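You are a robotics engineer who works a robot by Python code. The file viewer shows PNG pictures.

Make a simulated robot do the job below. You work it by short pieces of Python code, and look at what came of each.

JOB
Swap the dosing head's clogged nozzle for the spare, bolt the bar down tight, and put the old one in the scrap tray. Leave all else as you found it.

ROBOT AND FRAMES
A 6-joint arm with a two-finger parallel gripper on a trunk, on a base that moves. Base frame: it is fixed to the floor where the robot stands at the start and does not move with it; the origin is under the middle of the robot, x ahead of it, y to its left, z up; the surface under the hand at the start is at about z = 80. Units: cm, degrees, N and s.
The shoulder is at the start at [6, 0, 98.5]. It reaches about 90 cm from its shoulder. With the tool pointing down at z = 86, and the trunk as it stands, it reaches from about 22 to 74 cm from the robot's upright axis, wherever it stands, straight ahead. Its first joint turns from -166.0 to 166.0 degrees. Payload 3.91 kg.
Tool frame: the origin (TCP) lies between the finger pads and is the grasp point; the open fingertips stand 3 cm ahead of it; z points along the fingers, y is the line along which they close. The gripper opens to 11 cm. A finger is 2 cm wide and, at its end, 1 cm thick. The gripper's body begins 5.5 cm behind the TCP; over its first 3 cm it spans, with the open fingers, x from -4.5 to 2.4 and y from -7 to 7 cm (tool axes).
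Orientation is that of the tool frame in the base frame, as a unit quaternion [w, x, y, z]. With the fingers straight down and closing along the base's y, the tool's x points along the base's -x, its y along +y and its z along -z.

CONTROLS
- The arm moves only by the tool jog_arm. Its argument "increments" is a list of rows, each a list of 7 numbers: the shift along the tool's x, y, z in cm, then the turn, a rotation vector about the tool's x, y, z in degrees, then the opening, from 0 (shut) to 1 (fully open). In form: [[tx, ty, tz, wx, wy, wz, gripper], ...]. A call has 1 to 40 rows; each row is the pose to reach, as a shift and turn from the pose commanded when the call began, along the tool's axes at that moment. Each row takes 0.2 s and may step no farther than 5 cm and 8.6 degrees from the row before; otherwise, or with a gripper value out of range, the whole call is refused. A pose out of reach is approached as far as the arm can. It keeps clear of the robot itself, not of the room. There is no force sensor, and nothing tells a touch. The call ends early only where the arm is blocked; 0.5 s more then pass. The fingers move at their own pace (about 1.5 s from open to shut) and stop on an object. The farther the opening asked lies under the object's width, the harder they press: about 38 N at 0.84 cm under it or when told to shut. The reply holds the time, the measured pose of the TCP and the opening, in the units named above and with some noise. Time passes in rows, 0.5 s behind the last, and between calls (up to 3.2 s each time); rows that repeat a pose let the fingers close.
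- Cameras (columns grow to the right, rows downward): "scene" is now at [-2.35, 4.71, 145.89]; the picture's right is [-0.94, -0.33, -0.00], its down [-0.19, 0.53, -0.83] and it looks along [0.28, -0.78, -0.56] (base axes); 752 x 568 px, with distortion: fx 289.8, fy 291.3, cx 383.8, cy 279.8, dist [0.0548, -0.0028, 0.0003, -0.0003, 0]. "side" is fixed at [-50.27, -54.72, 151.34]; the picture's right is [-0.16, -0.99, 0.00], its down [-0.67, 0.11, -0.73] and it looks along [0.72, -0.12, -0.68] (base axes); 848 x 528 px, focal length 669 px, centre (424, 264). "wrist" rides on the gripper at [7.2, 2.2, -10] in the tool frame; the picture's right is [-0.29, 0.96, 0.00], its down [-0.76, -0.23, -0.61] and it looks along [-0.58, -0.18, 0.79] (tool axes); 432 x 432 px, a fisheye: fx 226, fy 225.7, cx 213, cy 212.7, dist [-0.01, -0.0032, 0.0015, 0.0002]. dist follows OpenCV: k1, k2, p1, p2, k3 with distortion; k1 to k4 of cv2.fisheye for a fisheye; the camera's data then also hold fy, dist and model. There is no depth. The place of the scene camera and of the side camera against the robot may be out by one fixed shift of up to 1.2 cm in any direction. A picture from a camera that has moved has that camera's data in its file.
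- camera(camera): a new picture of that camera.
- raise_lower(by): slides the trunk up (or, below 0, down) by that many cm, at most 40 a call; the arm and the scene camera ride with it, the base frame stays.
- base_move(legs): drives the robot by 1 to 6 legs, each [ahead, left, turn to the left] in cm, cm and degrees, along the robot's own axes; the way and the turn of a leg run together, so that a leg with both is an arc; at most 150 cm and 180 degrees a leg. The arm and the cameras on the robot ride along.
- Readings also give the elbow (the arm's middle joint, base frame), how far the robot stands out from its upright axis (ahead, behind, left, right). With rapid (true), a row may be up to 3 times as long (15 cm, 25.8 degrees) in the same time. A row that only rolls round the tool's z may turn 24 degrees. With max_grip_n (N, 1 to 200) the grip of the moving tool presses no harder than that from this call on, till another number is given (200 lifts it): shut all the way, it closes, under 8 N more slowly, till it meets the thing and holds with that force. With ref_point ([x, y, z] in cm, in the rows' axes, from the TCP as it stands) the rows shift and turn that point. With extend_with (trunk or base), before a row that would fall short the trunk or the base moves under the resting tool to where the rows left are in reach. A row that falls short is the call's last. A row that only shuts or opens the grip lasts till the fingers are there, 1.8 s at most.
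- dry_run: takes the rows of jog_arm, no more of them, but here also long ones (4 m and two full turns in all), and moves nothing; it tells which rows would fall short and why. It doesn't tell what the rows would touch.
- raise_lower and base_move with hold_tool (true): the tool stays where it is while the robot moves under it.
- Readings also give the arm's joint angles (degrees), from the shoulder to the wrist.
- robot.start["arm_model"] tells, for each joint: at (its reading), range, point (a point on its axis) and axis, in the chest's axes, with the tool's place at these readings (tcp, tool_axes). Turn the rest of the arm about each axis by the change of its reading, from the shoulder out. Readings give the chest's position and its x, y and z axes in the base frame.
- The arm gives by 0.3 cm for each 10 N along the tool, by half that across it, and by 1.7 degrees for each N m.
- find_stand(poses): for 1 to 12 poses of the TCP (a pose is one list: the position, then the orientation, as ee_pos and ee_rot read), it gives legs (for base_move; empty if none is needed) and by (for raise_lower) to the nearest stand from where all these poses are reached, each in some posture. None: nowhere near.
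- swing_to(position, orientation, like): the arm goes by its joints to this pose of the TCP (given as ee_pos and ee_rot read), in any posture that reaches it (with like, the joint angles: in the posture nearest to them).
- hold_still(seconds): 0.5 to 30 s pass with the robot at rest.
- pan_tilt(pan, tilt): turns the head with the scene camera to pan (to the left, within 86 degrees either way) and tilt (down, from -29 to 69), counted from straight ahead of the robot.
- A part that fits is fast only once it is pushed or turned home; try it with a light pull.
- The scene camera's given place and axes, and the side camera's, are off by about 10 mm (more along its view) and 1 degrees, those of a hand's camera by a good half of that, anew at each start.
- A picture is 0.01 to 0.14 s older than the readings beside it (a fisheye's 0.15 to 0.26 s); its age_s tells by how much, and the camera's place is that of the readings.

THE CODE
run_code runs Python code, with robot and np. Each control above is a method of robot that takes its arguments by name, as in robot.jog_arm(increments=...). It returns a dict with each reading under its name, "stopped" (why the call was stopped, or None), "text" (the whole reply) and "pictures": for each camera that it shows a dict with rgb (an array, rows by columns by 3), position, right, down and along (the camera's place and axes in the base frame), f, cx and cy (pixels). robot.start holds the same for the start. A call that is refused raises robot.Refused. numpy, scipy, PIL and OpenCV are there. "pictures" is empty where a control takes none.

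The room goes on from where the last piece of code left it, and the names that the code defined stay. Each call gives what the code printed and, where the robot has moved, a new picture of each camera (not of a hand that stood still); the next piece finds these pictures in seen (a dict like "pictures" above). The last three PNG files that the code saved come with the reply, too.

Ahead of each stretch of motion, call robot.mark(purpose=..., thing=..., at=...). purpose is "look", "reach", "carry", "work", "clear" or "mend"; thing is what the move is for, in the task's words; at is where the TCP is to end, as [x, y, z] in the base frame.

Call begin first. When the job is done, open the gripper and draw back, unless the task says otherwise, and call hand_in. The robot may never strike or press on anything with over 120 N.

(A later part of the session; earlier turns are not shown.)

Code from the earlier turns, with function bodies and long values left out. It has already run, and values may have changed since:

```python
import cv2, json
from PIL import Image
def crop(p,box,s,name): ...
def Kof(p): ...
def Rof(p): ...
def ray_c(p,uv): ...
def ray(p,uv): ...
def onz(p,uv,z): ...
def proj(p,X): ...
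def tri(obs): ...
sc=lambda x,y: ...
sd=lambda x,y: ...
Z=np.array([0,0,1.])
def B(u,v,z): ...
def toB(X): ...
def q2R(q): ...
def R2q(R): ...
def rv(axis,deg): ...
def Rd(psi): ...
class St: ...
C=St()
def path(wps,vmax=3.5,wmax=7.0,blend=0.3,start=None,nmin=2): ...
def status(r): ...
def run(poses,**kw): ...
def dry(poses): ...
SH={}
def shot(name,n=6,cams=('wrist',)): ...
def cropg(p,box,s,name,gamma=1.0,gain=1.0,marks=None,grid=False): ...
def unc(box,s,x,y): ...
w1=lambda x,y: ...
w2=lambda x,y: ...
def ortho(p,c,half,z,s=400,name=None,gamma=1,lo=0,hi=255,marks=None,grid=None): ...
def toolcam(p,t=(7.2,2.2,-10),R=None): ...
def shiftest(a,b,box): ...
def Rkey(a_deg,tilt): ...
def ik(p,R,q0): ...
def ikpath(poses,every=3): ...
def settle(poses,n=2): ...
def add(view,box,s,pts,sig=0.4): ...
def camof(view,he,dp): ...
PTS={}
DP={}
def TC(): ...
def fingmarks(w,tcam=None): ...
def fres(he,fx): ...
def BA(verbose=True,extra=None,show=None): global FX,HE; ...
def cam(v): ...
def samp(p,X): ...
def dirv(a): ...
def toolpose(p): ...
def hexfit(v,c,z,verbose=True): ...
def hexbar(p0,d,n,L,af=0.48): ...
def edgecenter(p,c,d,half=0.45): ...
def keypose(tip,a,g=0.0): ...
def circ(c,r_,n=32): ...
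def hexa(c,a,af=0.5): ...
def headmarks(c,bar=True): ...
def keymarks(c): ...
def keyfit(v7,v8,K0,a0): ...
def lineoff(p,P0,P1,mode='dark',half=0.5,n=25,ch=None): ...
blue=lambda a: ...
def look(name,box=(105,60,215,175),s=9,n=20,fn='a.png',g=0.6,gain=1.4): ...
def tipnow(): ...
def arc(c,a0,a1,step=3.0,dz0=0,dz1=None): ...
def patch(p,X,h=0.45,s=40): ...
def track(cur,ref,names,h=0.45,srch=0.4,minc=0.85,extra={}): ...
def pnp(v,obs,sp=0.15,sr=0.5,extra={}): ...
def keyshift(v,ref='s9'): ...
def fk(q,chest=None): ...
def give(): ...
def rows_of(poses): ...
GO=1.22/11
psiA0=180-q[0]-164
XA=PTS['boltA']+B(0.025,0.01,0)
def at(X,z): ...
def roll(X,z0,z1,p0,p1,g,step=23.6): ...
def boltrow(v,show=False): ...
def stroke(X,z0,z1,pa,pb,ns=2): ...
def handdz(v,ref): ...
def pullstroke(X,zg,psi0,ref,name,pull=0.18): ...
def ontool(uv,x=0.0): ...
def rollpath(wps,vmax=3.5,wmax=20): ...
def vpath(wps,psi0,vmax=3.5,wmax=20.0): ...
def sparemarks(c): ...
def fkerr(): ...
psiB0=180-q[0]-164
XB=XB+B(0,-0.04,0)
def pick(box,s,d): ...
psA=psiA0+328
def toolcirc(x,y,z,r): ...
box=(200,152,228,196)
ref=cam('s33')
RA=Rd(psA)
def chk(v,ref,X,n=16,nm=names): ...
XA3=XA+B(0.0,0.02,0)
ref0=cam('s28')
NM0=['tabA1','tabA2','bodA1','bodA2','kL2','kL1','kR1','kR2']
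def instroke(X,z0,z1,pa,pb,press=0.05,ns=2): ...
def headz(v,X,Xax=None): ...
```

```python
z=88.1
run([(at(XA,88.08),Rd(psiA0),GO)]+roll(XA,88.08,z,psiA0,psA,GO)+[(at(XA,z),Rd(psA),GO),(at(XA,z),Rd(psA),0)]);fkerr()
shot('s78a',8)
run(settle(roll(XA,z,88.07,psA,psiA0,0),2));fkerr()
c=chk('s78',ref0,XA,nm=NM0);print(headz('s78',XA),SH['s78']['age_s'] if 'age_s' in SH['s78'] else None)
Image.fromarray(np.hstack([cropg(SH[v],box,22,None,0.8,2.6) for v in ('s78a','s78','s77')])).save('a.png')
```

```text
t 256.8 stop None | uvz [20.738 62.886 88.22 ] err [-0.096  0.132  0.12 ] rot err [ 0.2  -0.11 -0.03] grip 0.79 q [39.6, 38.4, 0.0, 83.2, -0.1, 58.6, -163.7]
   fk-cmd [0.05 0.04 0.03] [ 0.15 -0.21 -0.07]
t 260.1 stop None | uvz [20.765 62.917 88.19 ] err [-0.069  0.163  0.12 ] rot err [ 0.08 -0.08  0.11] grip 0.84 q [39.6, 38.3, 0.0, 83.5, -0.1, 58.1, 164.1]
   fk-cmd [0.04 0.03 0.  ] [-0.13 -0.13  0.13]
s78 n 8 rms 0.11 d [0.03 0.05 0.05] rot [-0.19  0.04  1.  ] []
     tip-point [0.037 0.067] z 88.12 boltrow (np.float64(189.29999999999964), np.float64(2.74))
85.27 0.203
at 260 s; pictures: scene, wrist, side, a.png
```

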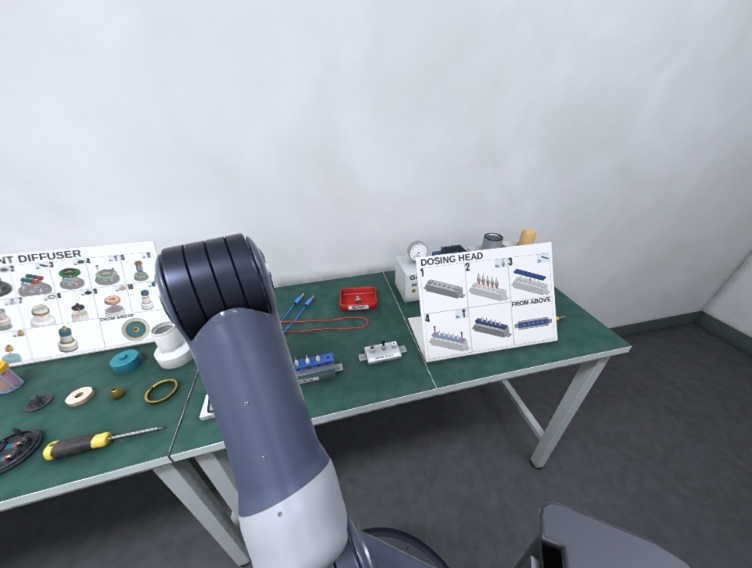

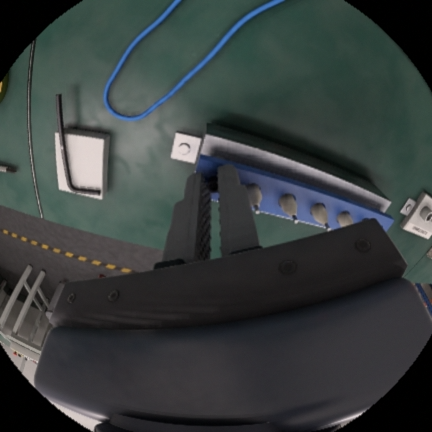

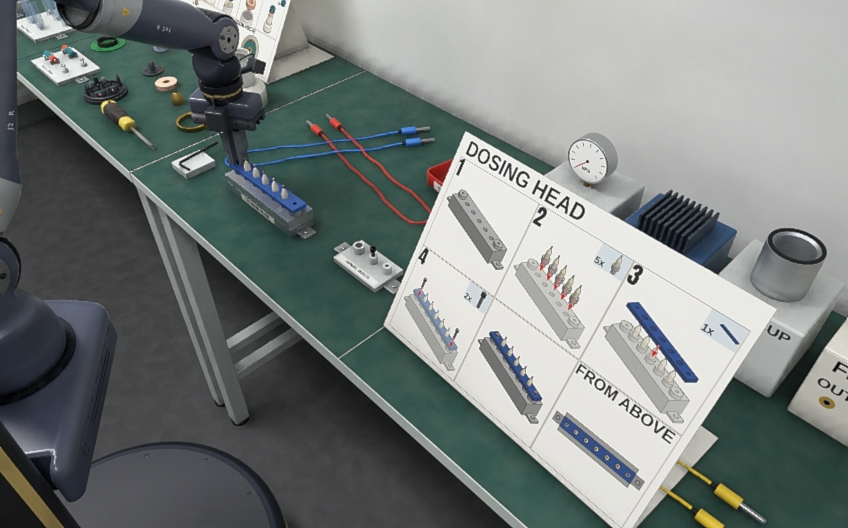

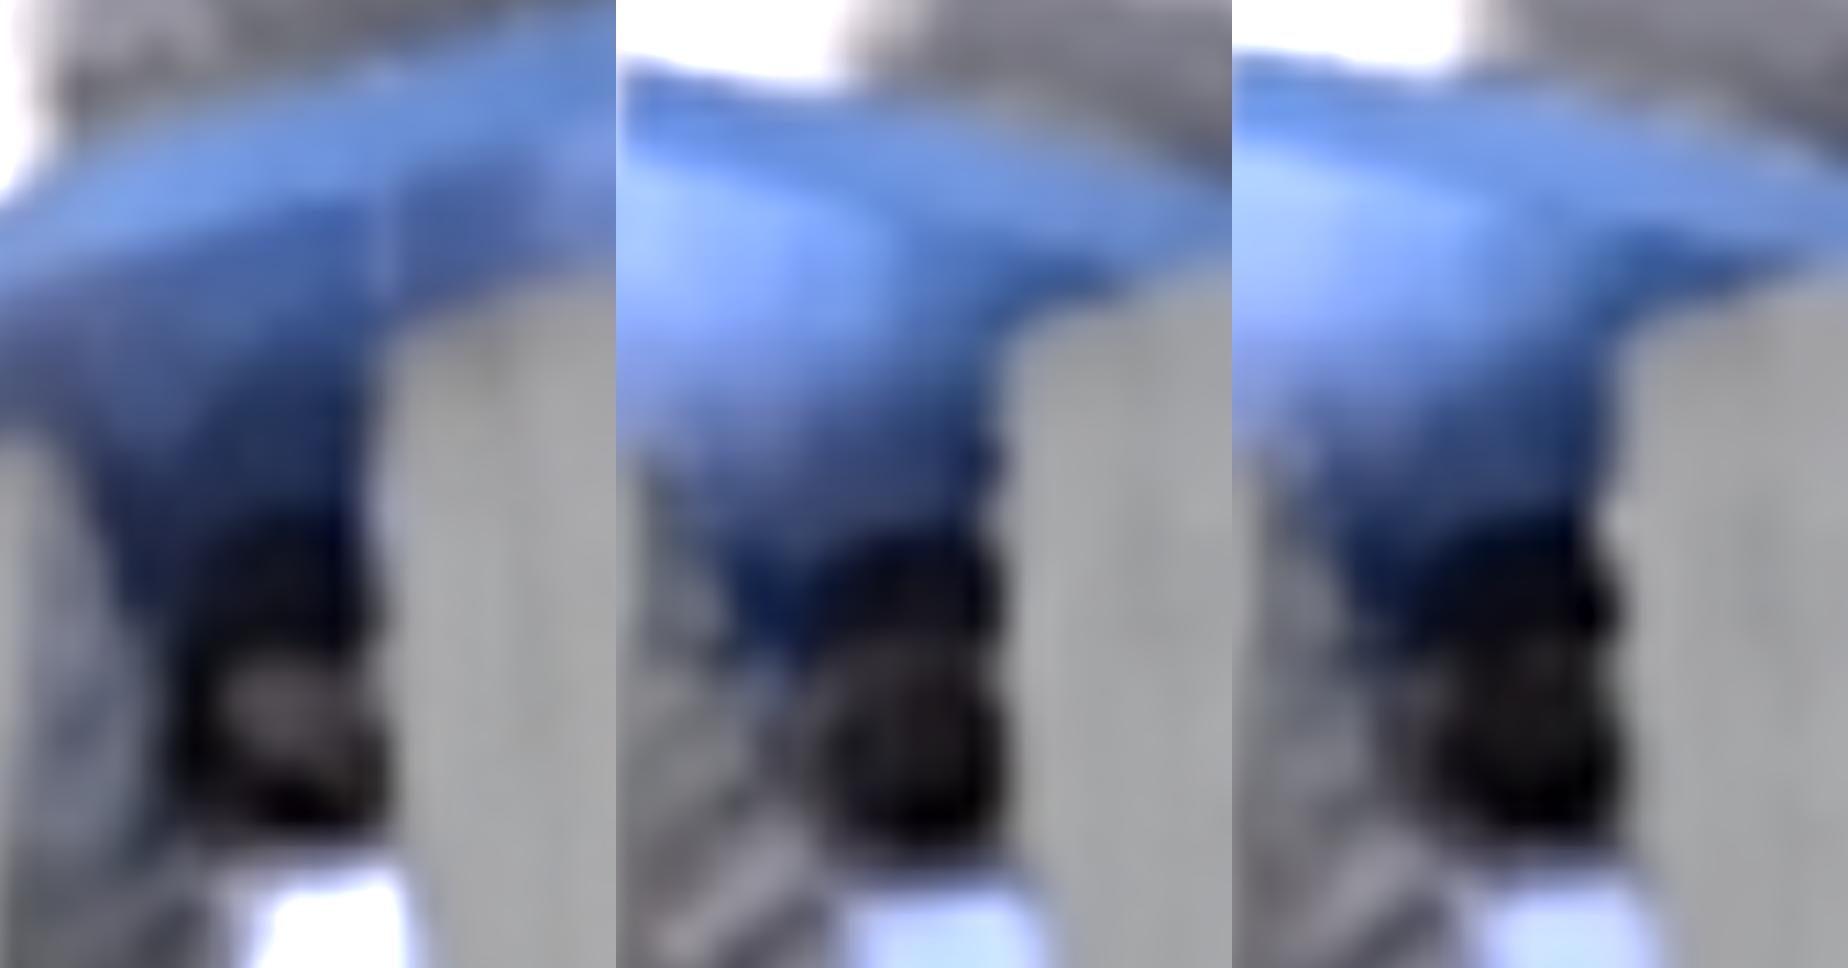

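```python
robot.mark(purpose="clear",thing="bolt",at=at(XA,91.2).round(2).tolist())
run([(at(XA,88.08),Rd(psiA0),GO),(at(XA,88.6),Rd(psiA0),GO)])
X2=at(PTS['post2'],0)+B(-0.03,0.02,0);g4=1.8/11
robot.mark(purpose="reach",thing="bolt",at=at(X2,88.3).round(2).tolist())
ps=vpath([(at(XA,91.3),psiA0+8,GO,2.0),(at(XA+B(-10,0.8,0),91.8),psiA0+50,GO,3.0),(at(X2+B(1.2,0,0),90.8),112,g4,3.0),(at(X2,88.3),124.5,g4,1.5)],psiA0)
print(len(ps),[tuple(toB(p[0]).round(1).tolist()) for p in ps])
run(settle(ps,2));fkerr()
shot('s79',20);DP.pop('s79',None)
obs=track(cam('s79'),cam('s42'),['spR1','spR2','spL1','spL2','stR1','stR2','stL1','stL2'],srch=0.5,minc=0.8)
c=pnp('s79',obs,sr=0.3)
mk=[proj(c,circ(at(X2,z),r)) for z,r in ((83.72,0.425),(83.22,0.425),(82.34,0.25))]
a=cropg(c,(185,145,240,215),14,None,0.6,1.3,marks=mk+sparemarks(c))
b=cropg(cam('s42'),(185,145,240,215),14,None,0.6,1.3,marks=sparemarks(cam('s42')))
Image.fromarray(np.hstack([a,b])).save('a.png')
```

```text
t 260.9 stop None | uvz [20.723 62.803 88.82 ] err [-0.112  0.049  0.22 ] rot err [ 0.08 -0.08  0.  ] grip 1.28 q [39.6, 37.7, 0.0, 83.3, -0.1, 58.9, 164.2]
20 [(20.8, 62.8, 89.6), (20.4, 62.8, 91.1), (18.7, 62.9, 91.4), (16.8, 63.1, 91.5), (14.8, 63.2, 91.6), (12.9, 63.4, 91.7), (10.9, 63.5, 91.8), (8.9, 63.7, 91.7), (6.9, 63.9, 91.6), (4.8, 64.1, 91.5), (2.8, 64.3, 91.4), (0.8, 64.4, 91.3), (-1.3, 64.6, 91.2), (-3.3, 64.8, 91.1), (-5.3, 65.0, 91.0), (-7.4, 65.1, 91.0), (-9.4, 65.3, 90.9), (-10.8, 65.4, 90.2), (-11.5, 65.4, 89.0), (-11.8, 65.4, 88.3)]
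t 266.2 stop None | uvz [-11.843  65.624  88.28 ] err [-0.023  0.191 -0.02 ] rot err [ 0.2  -0.11 -0.19] grip 1.76 q [77.6, 44.4, 0.0, 72.2, -0.2, 63.5, -21.8]
   fk-cmd [0.18 0.08 0.02] [ 0.15 -0.21 -0.2 ]
s79 n 7 rms 0.10 d [-0.02  0.05  0.01] rot [ 0.07  0.02 -0.51] []
at 266 s; pictures: scene, wrist, side, a.png
```

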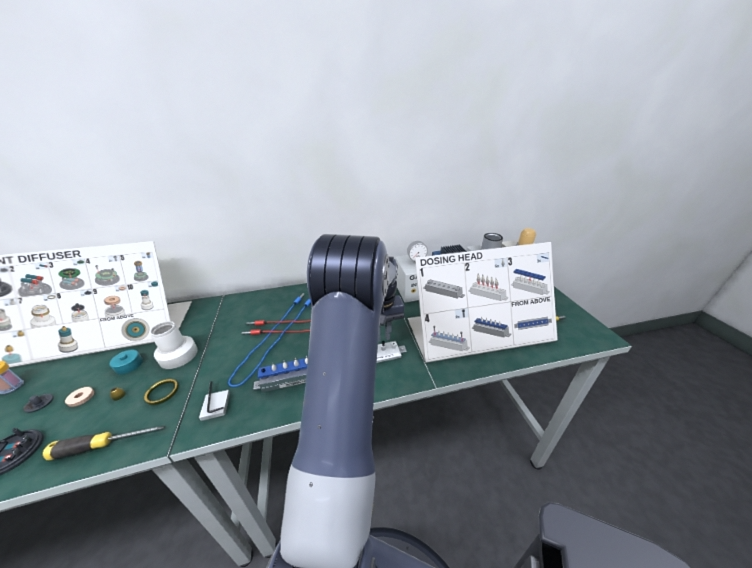

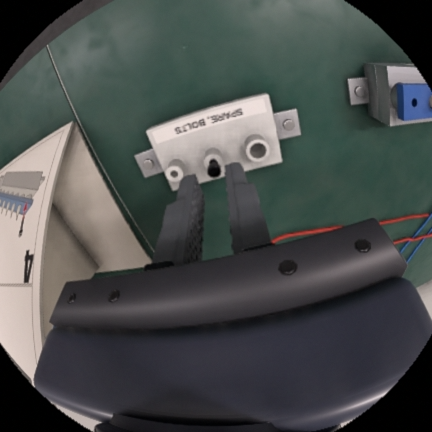

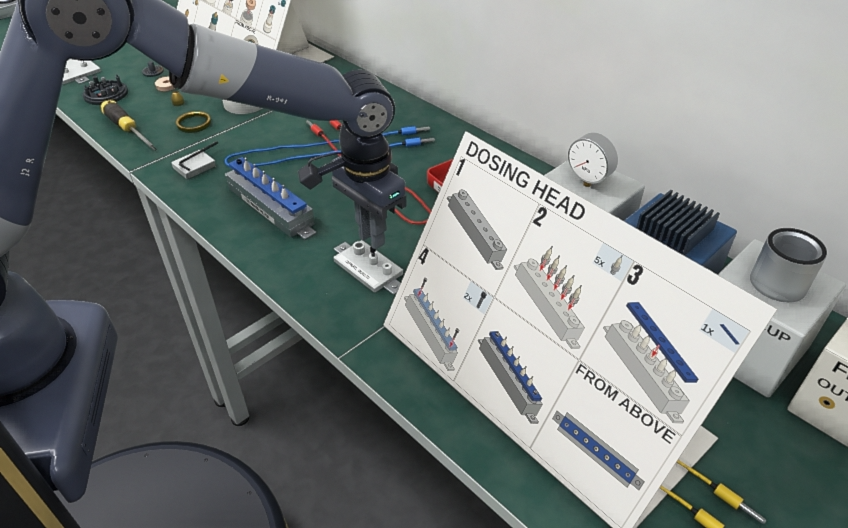

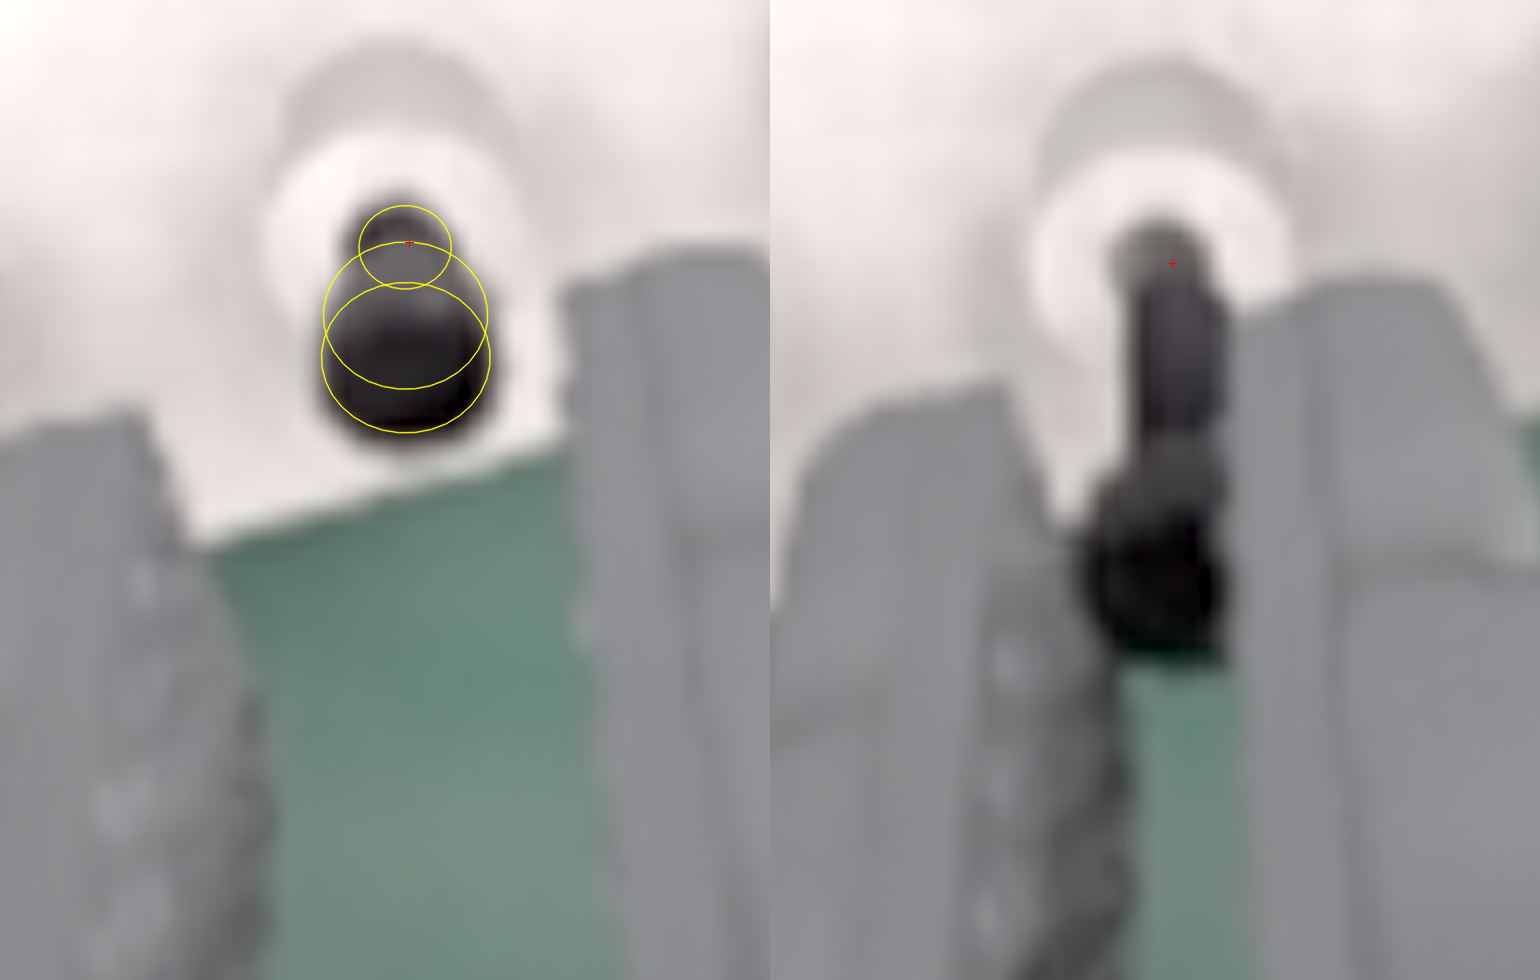

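```python
R2=Rd(124.5);zg=86.28
robot.mark(purpose="reach",thing="bolt",at=at(X2,zg).round(2).tolist())
run([(at(X2,87.6),R2,g4),(at(X2,86.8),R2,g4),(at(X2,86.4),R2,g4),(at(X2,zg),R2,g4),(at(X2,zg),R2,g4),(at(X2,zg),R2,0.0)]);fkerr()
assert 0.75<C.last['grip_width']<0.95
psB=psiB0+328
robot.mark(purpose="carry",thing="bolt",at=at(XB,90.35).round(2).tolist())
run(settle([(at(X2,z),R2,0.0) for z in (86.55,87.1,87.8,88.2)],1));fkerr()
shot('s80',16);print(boltrow('s80'))
ps=vpath([(at(X2+B(3.5,-0.6,0),90.9),160,0.0,3),(at(XB+B(-1.0,0.2,0),91.4),262,0.0,3),(at(XB,90.35),psB,0.0,1.0)],124.5)
print(len(ps),[tuple(toB(p[0]).round(1).tolist()) for p in ps][::2])
run(settle(ps,2));fkerr()
for n in SH:
    if not n.endswith(('side','scene')) and np.linalg.norm((SH[n]['cp']-XB)[:2])<1: print(n,toB(SH[n]['cp']).round(2),round(np.degrees(np.arctan2(SH[n]['cR'][1,0],SH[n]['cR'][0,0])),1),SH[n]['grip'])
shot('s81',24)
ims=[cropg(SH['s80'],box,22,None,0.7,1.2,marks=[toolcirc(0,0,5.0,0.25),toolcirc(0,0,2.5,0.425)]),cropg(SH['s81'],box,22,None,0.8,2.2),cropg(SH['s81'],box,22,None,0.8,2.2,marks=[toolcirc(0,0,5.0,0.25),toolcirc(0,0,5.36,0.35)])]
Image.fromarray(np.hstack(ims)).save('a.png')
```

```text
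t 267.8 stop None | uvz [-11.841  65.71   86.29 ] err [-0.022  0.277  0.01 ] rot err [ 0.26 -0.01  0.32] grip 0.88 q [77.7, 46.2, 0.0, 73.0, -0.1, 61.0, -22.4]
   fk-cmd [0.12 0.06 0.01] [ 0.21 -0.09  0.26]
t 268.9 stop None | uvz [-11.804  65.674  88.26 ] err [0.015 0.242 0.06 ] rot err [ 0.26 -0.01  0.32] grip 0.88 q [77.6, 44.4, 0.0, 72.2, -0.1, 63.5, -22.3]
   fk-cmd [0.21 0.1  0.12] [ 0.12 -0.13  0.25]
(np.float64(191.19999999999953), np.float64(2.5100000000000002))
20 [(-11.4, 65.4, 88.5), (-9.7, 65.1, 89.8), (-8.0, 64.8, 90.9), (-6.1, 64.5, 91.0), (-4.2, 64.1, 91.1), (-2.2, 63.8, 91.2), (-0.3, 63.5, 91.2), (1.7, 63.2, 91.3), (3.5, 62.9, 91.3), (4.3, 62.7, 90.5)]
t 273.4 stop None | uvz [ 4.345 62.71  90.42 ] err [-0.137  0.039  0.07 ] rot err [ 0.22 -0.07 -0.35] grip 0.88 q [59.7, 34.1, 0.0, 85.9, 0.0, 60.2, -163.5]
   fk-cmd [ 0.16  0.02 -0.  ] [ 0.19 -0.06 -0.26]
s37 [ 4.48 62.71 89.19] -43.9 1.23
s38 [ 4.48 62.67 88.15] -75.9 0.84
s39_0 [ 4.48 62.67 88.23] -75.9 0.84
s39_1 [ 4.48 62.67 88.32] -75.9 0.86
s39_2 [ 4.48 62.67 88.4 ] -75.9 0.84
s40 [ 4.48 62.67 88.7 ] -75.9 0.84
s41 [ 4.48 62.67 88.82] -75.9 0.89
at 273 s; pictures: scene, wrist, side, a.png
```

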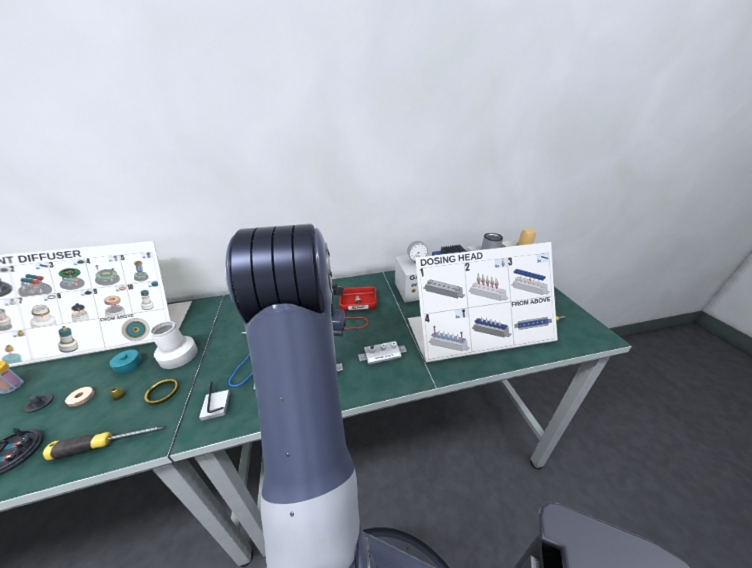

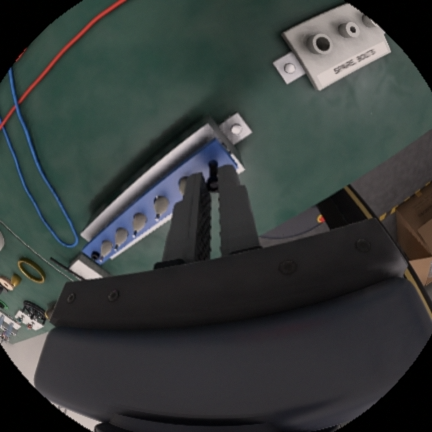

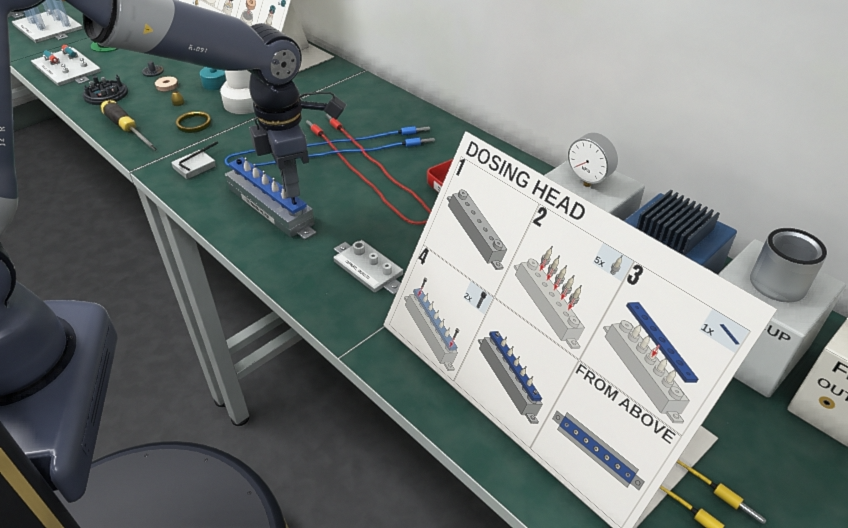

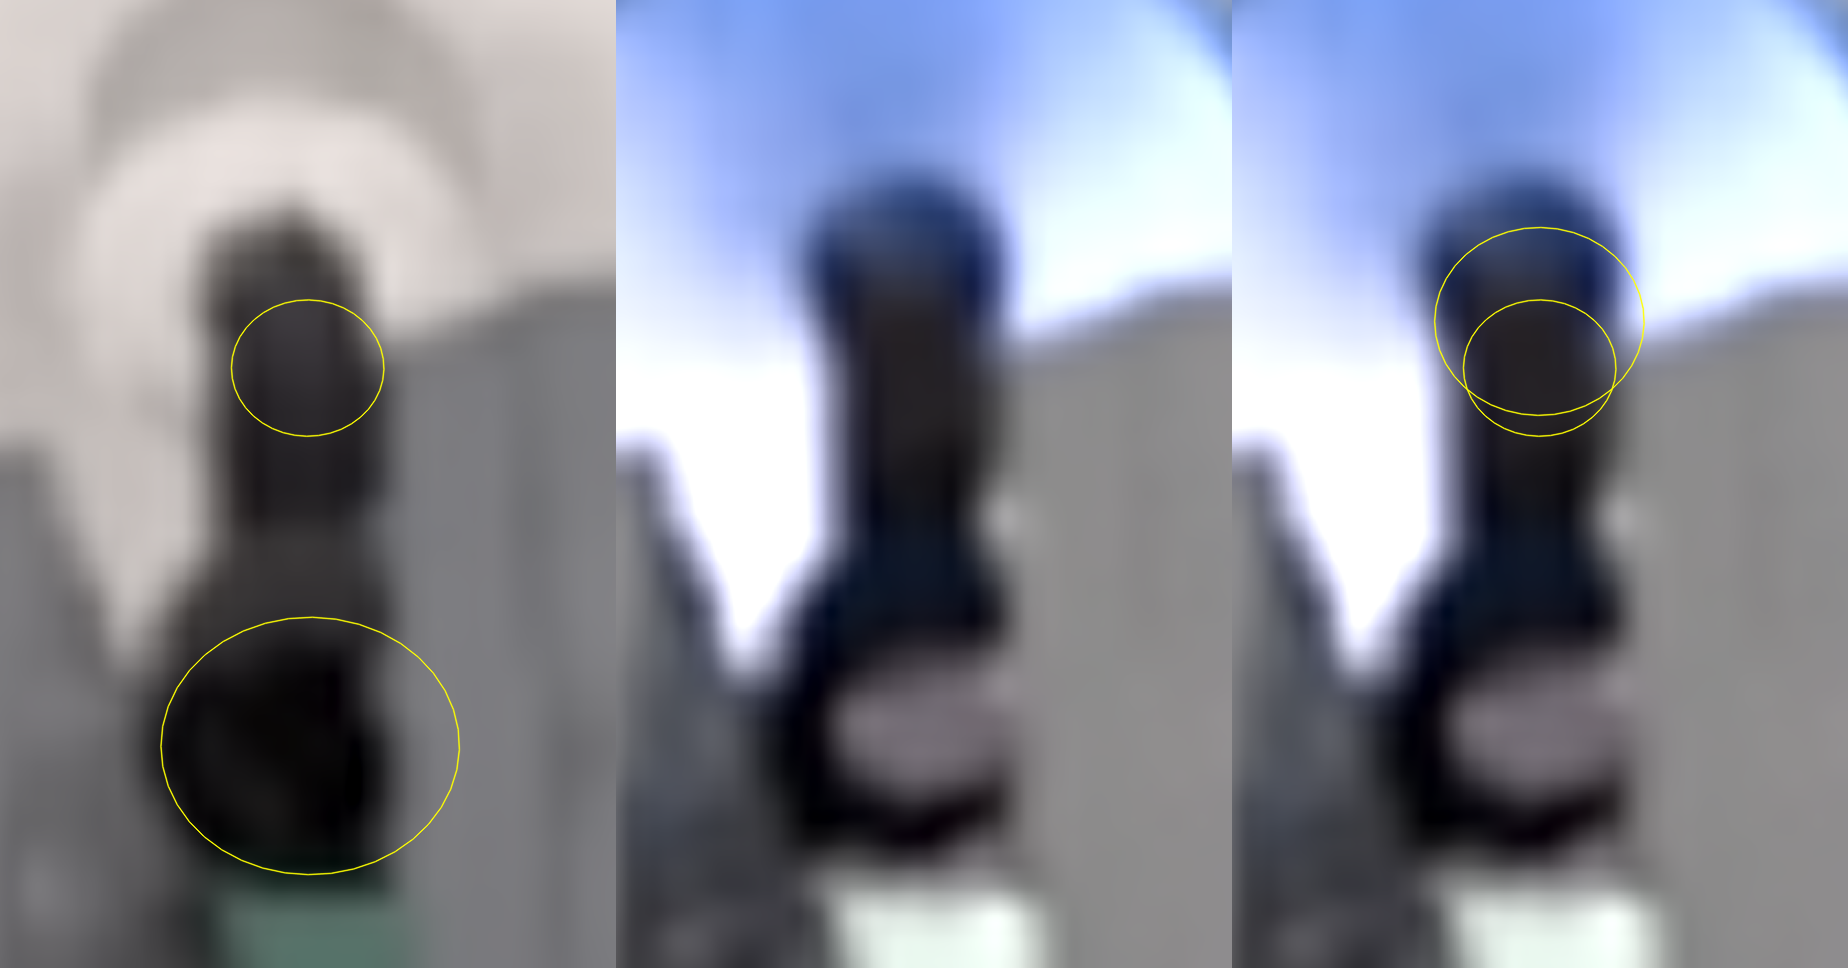

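```python
NB=['tabB1','tabB2','bodB1','bodB2','bodA2','spR1','spR2','stR1','stR2','spL1','spL2','post2']
for v in ['s38','s39_0','s39_1','s39_2','s40','s41','s81']: DP.pop(v,None)
refB=cam('s38')
for v in ['s39_0','s39_1','s39_2','s40','s41','s81']:
    obs=track(cam(v),refB,NB,srch=0.5,minc=0.8);c=pnp(v,obs,sp=0.15,sr=0.3);d=DP[v]
    print('     tip-point',toB(SH[v]['cp']-XB+d[:3]+np.cross(d[3:],-5*Z))[:2].round(3),'z %.2f'%(SH[v]['cp'][2]+d[2]),boltrow(v)[1],headz(v,XB),list(obs))
print(headz('s38',XB),toB(Rd(psB)[:,0]),toB(Rd(psB)[:,1]))
c=cam('s81')
Image.fromarray(np.hstack([cropg(cam(v),(190,145,240,200),16,None,0.7,1.6,marks=[proj(cam(v),circ(at(XB,84.99),0.33))]) for v in ('s38','s81')])).save('a.png')
```

```text
s39_0 n 5 rms 0.92 d [-0.08 -0.09 -0.  ] rot [0.74 0.43 0.29] ['tabB1', 'tabB2', 'bodB1', 'bodB2']
     tip-point [-0.04  -0.153] z 88.23 2.7800000000000002 85.56 ['tabB1', 'tabB2', 'bodB1', 'bodB2', 'spL1']
s39_1 n 6 rms 0.23 d [-0.04 -0.05 -0.01] rot [0.02 0.51 2.8 ] []
     tip-point [ 0.007 -0.052] z 88.31 2.81 85.57 ['tabB1', 'tabB2', 'bodB1', 'bodB2', 'stR1', 'stR2']
s39_2 n 6 rms 1.98 d [-0.14  0.07 -0.1 ] rot [ 1.41  1.2  -1.6 ] ['spL1']
     tip-point [-0.034 -0.053] z 88.30 2.74 85.49 ['tabB1', 'tabB2', 'bodB1', 'bodB2', 'bodA2', 'spL1']
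s40 n 4 rms 0.15 d [-0.03 -0.03 -0.34] rot [-0.14  0.2   2.1 ] []
     tip-point [-0.011 -0.017] z 88.36 2.69 85.68 ['tabB1', 'tabB2', 'bodB1', 'bodB2']
s41 n 4 rms 0.14 d [ 0.04 -0.05 -0.19] rot [-0.16  0.21  2.56] []
     tip-point [ 0.061 -0.034] z 88.64 2.65 86.09 ['tabB1', 'tabB2', 'bodB1', 'bodB2']
s81 n 6 rms 0.27 d [ 0.01 -0.12 -0.06] rot [0.15 0.61 3.04] []
     tip-point [ 0.067 -0.135] z 90.29 2.73 86.6 ['tabB1', 'tabB2', 'bodB1', 'bodB2', 'stR1', 'stR2']
85.37 [-0.349  0.937  0.   ] [-0.937 -0.349  0.   ]
at 273 s; pictures: a.png
```

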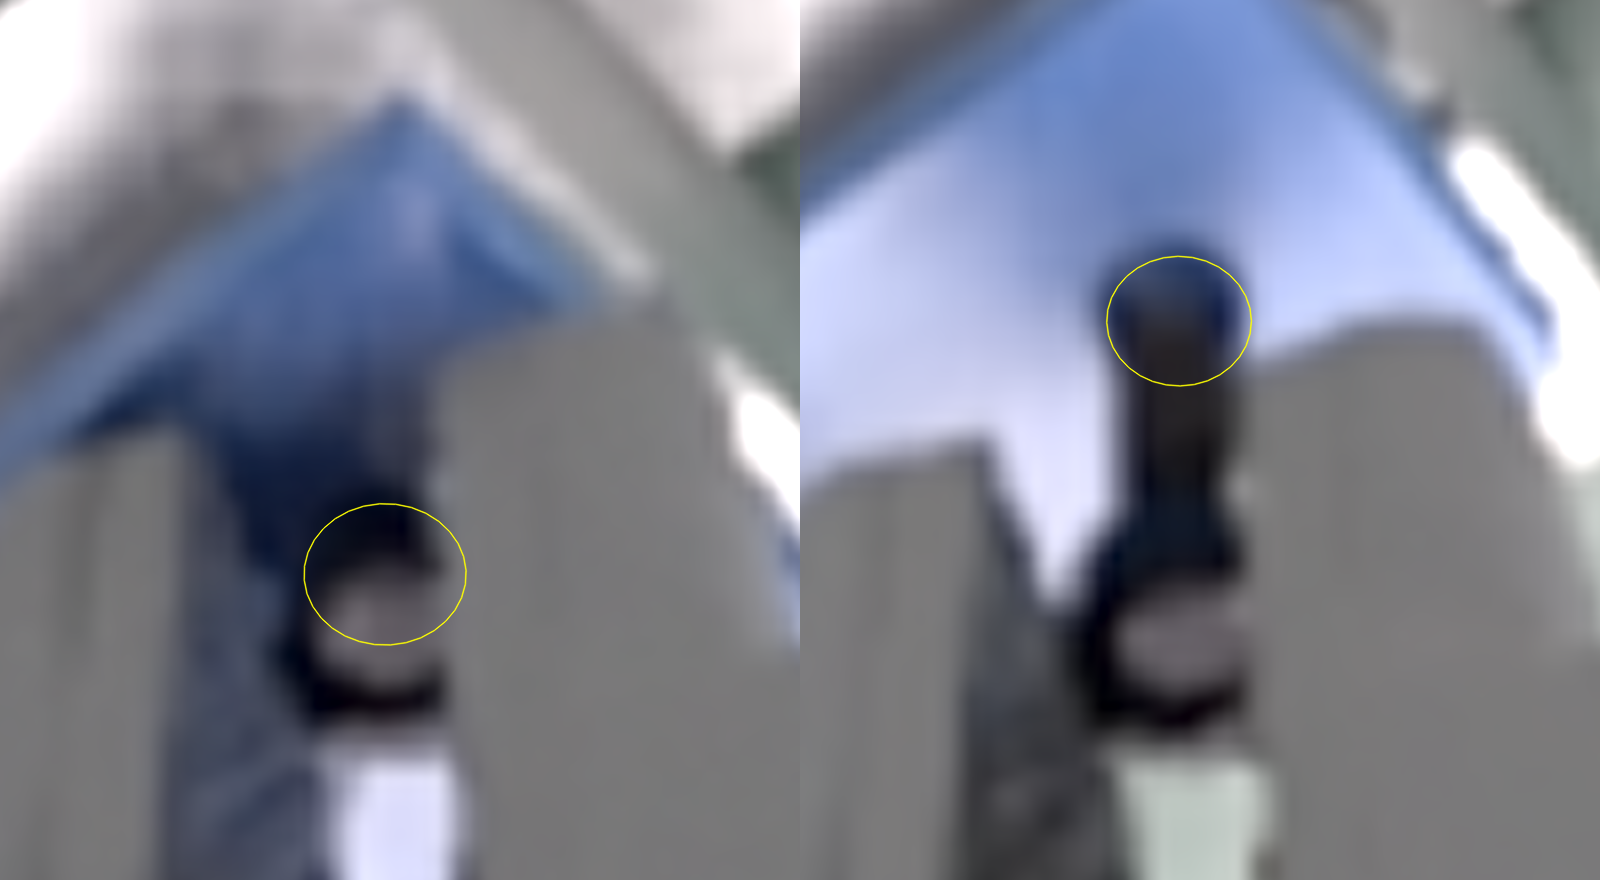

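```python
XB2=XB+B(0.0,0.02,0);RB=Rd(psB)
robot.mark(purpose="carry",thing="bolt",at=at(XB2,88.4).round(2).tolist())
run(settle([(at(XB2,z),RB,0.0) for z in (90.2,89.95,89.7)],2));fkerr()
DP.pop('s81',None);refB=cam('s81');NB=['tabB1','tabB2','bodB1','bodB2','stR1','stR2','spR1','spR2']
c=chk('s82',refB,XB,nm=NB)
Image.fromarray(np.hstack([cropg(SH[v],box,22,None,0.8,2.2) for v in ('s81','s82')])).save('a.png')
```

```text
t 274.5 stop None | uvz [ 4.399 62.808 89.72 ] err [-0.083  0.117  0.02 ] rot err [-0.03 -0.11 -0.01] grip 0.88 q [59.7, 34.5, 0.0, 86.6, -0.1, 58.9, -163.7]
   fk-cmd [ 0.14 -0.09 -0.01] [-0.01 -0.16 -0.01]
s82 n 8 rms 0.11 d [0.02 0.01 0.05] rot [-0.26 -0.05  0.19] []
     tip-point [0.015 0.055] z 89.75 boltrow (np.float64(189.59999999999962), np.float64(2.7))
at 275 s; pictures: scene, wrist, side, a.png
```

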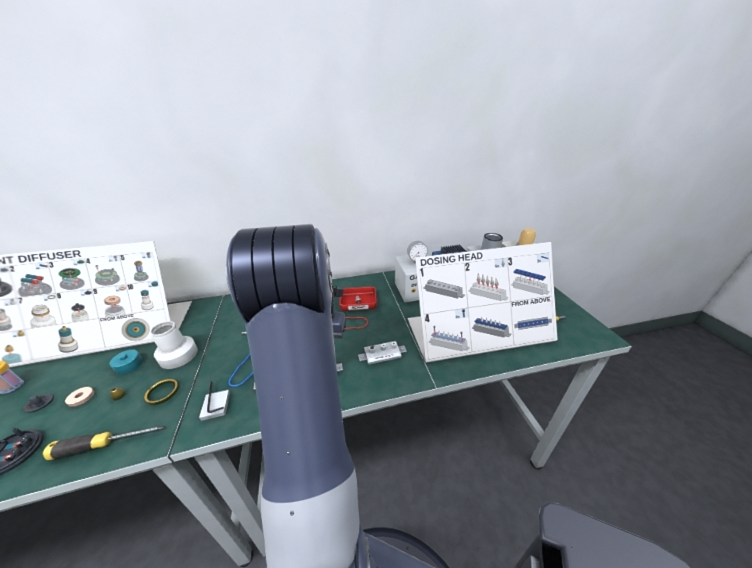

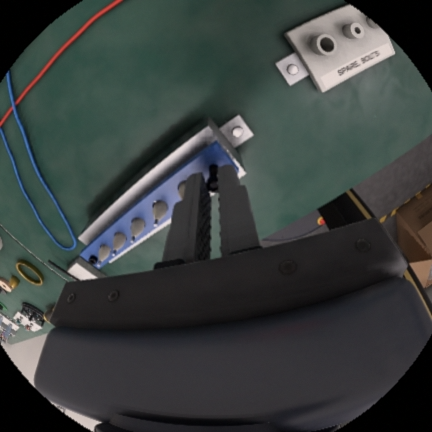

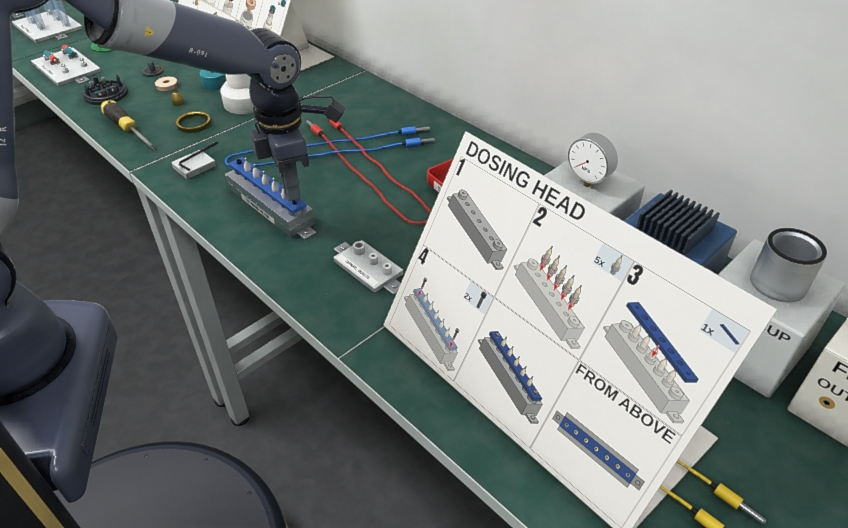

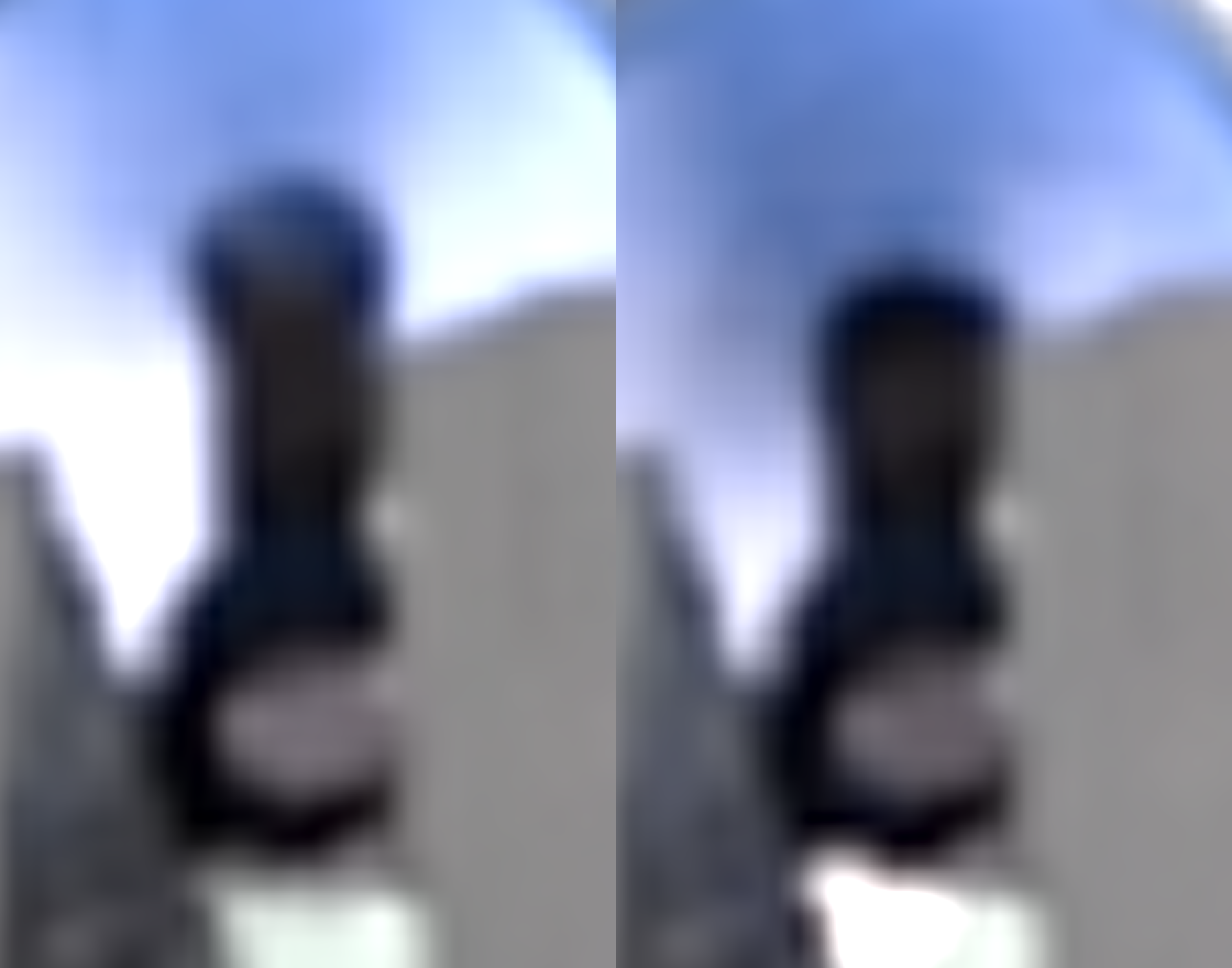

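```python
run(settle([(at(XB2,z),RB,0.0) for z in (89.5,89.3,89.1,88.95)],2));fkerr()
c=chk('s83',refB,XB,nm=NB)
Image.fromarray(np.hstack([cropg(SH[v],box,22,None,0.8,2.2) for v in ('s82','s83')])).save('a.png')
```

```text
t 275.8 stop None | uvz [ 4.442 62.886 89.7  ] err [-0.04   0.196  0.75 ] rot err [-0.25 -0.04  0.06] grip 0.88 q [59.7, 34.7, 0.0, 86.7, -0.1, 58.4, -163.7]
   fk-cmd [ 0.13 -0.01  0.54] [-0.21 -0.18 -0.01]
s83 n 8 rms 0.12 d [0.02 0.02 0.57] rot [-0.43 -0.18  0.24] []
     tip-point [0.006 0.081] z 89.52 boltrow (np.float64(189.8999999999996), np.float64(2.67))
at 276 s; pictures: scene, wrist, side, a.png
```

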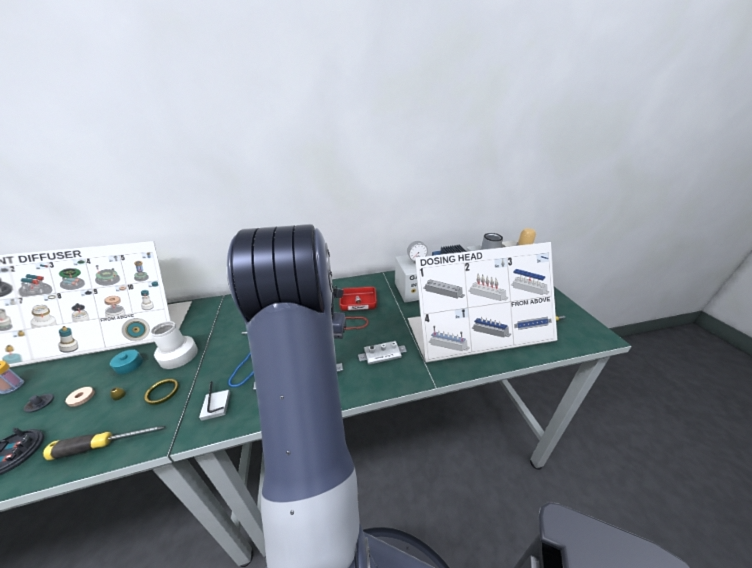

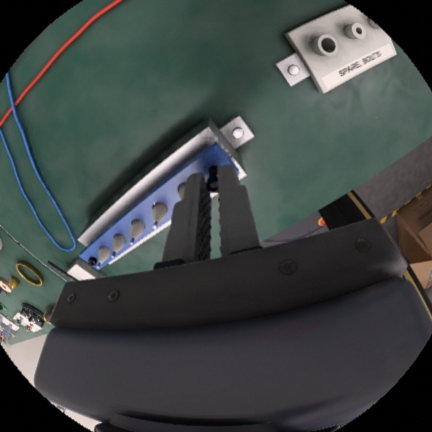

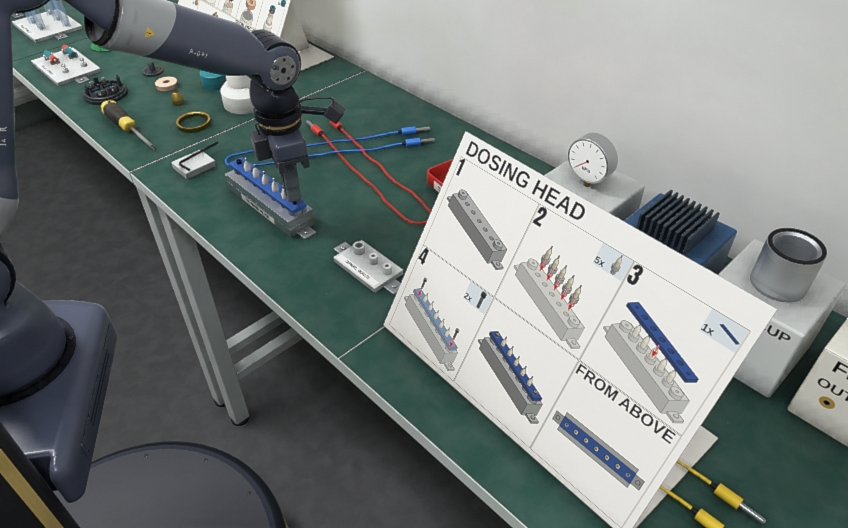

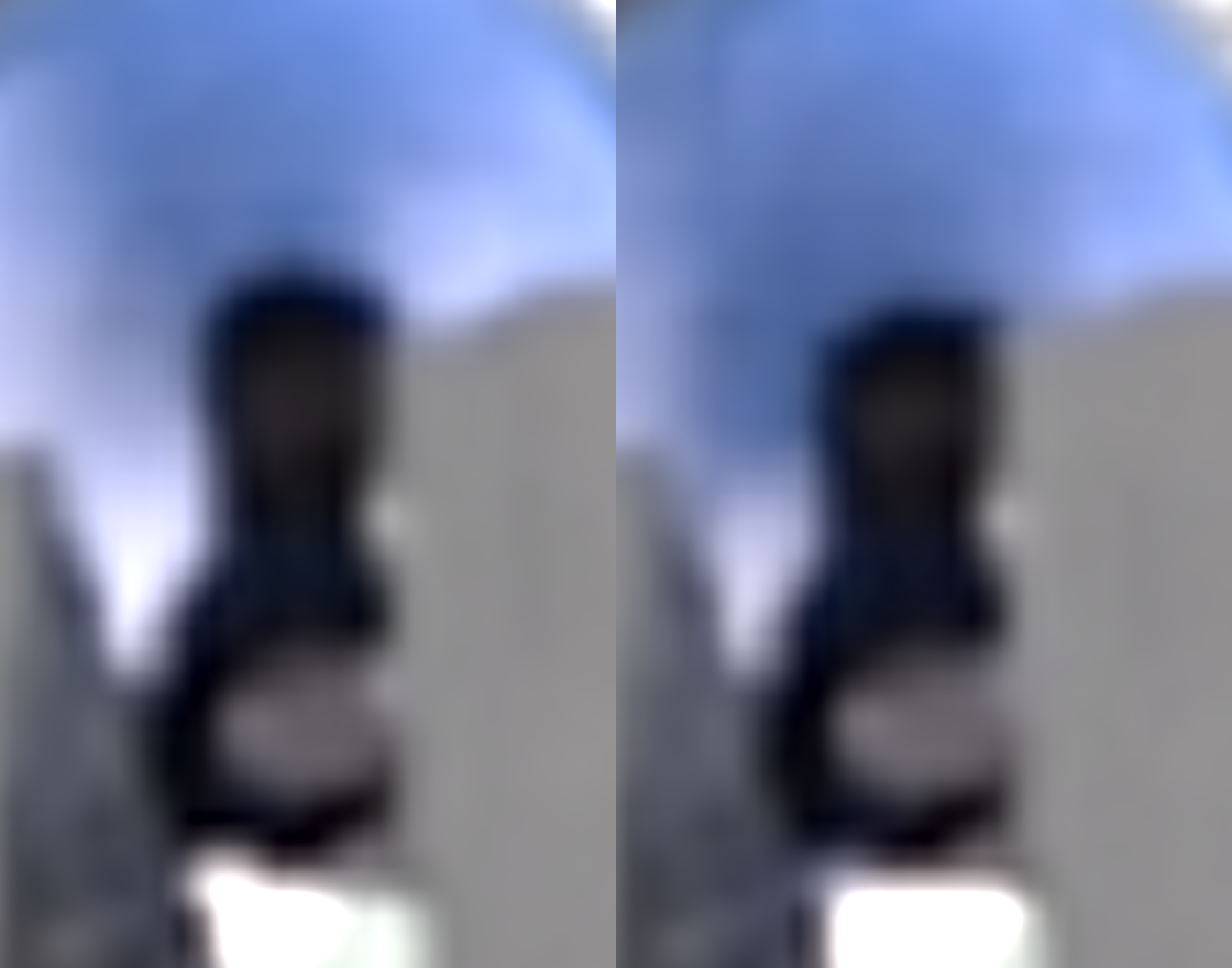

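```python
XBb=at(XB,84.39)
cand=[]
for n in SH:
    if n.endswith(('side','scene')) or n in('tmp','t'): continue
    k=int(''.join(ch for ch in n.split('_')[0] if ch.isdigit()))
    if 42<=k<=83:
        q=proj(cam(n),XBb)[0];d=np.linalg.norm(cam(n)['position']-XBb)
        print(n,toB(SH[n]['cp']).round(1),q.round(0),round(d,1))
```

```text
s42 [-11.8  65.5  88.1] [410. 100.] 20.0
s43 [-11.8  65.5  86.3] [426. 107.] 18.9
s44 [12.6 62.7 87.5] [242. 261.] 19.9
s45 [12.6 62.8 87.5] [241. 260.] 19.8
s46 [12.6 62.8 88.5] [240. 252.] 20.5
s47 [12.6 54.6 83.2] [349. 276.] 18.2
s48 [12.6 54.6 83.1] [349. 276.] 18.2
s49 [ 9.8 62.7 87.8] [234. 237.] 18.1
s50 [ 9.8 62.7 87.8] [233. 236.] 18.0
s51 [ 9.8 62.7 88.4] [232. 230.] 18.5
s52 [ 9.8 62.7 91.8] [230. 207.] 21.1
s53 [-6.3 87.  90.5] [-49. 260.] 29.2
s54 [-7.8 89.1 85.8] [-79. 291.] 29.1
s55 [-7.4 87.5 91. ] [-55. 253.] 30.1
s56 [-8.4 65.5 86.7] [91. 11.] 14.4
s57 [-8.4 65.5 86.7] [91. 11.] 14.3
s58 [ 9.8 62.7 89.8] [231. 220.] 19.5
s59 [ 9.8 62.7 87.6] [233. 237.] 17.9
s60 [ 9.8 62.7 87.2] [233. 240.] 17.6
s61 [12.6 54.6 85. ] [341. 258.] 19.1
s62 [12.6 54.6 83.2] [349. 276.] 18.2
s63 [12.6 62.8 90.8] [238. 235.] 22.1
s64 [12.6 62.8 88.5] [240. 252.] 20.5
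s65 [12.6 62.8 87.5] [241. 260.] 19.9
s66 [-15.   65.4  88.6] [ 83. -51.] 19.5
s67 [-15.   65.4  88.6] [ 83. -49.] 19.4
s68 [-15.1  65.4  86.2] [ 64. -63.] 17.9
s69 [-15.1  65.4  88.2] [ 79. -53.] 19.2
s70 [20.8 62.8 90.4] [393. 123.] 22.4
s71 [20.8 62.9 89.6] [396. 128.] 21.9
s72 [20.8 62.8 89. ] [402. 131.] 21.4
s73 [20.8 62.8 88.3] [406. 132.] 21.0
s74 [20.8 62.8 88.2] [377. 225.] 23.8
s75 [20.8 62.8 88.2] [377. 224.] 23.7
s76 [20.8 62.8 88.1] [377. 224.] 23.7
s77 [20.8 62.8 88.1] [378. 222.] 23.7
s78a [20.8 62.8 88.1] [409. 134.] 20.8
s78 [20.8 62.8 88.1] [376. 225.] 23.8
s79 [-11.8  65.4  88.3] [408.  98.] 20.1
s80 [-11.8  65.4  88.2] [409. 100.] 20.1
s81 [ 4.5 62.7 90.4] [213. 163.] 17.3
s82 [ 4.5 62.7 89.7] [214. 167.] 16.7
s83 [ 4.5 62.7 89. ] [214. 168.] 16.5
at 276 s; pictures: none, as the robot has not moved
```

```python
ims=[]
vs=['s42','s43','s79','s80','s52','s58','s49','s72','s74','s77']
for v in vs:
    b,_=ortho(cam(v),(4.0,62.7),(3.0,3.0),84.99 if v not in('s52','s58','s49') else 84.39,s=64,lo=0,hi=255,gamma=0.8,grid=1)
    cv2.putText(b,v,(300,375),0,0.7,(255,0,0),2);ims.append(b)
Image.fromarray(np.vstack([np.hstack(ims[:5]),np.hstack(ims[5:])])).save('a.png')
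```

```text
at 276 s; pictures: a.png
```

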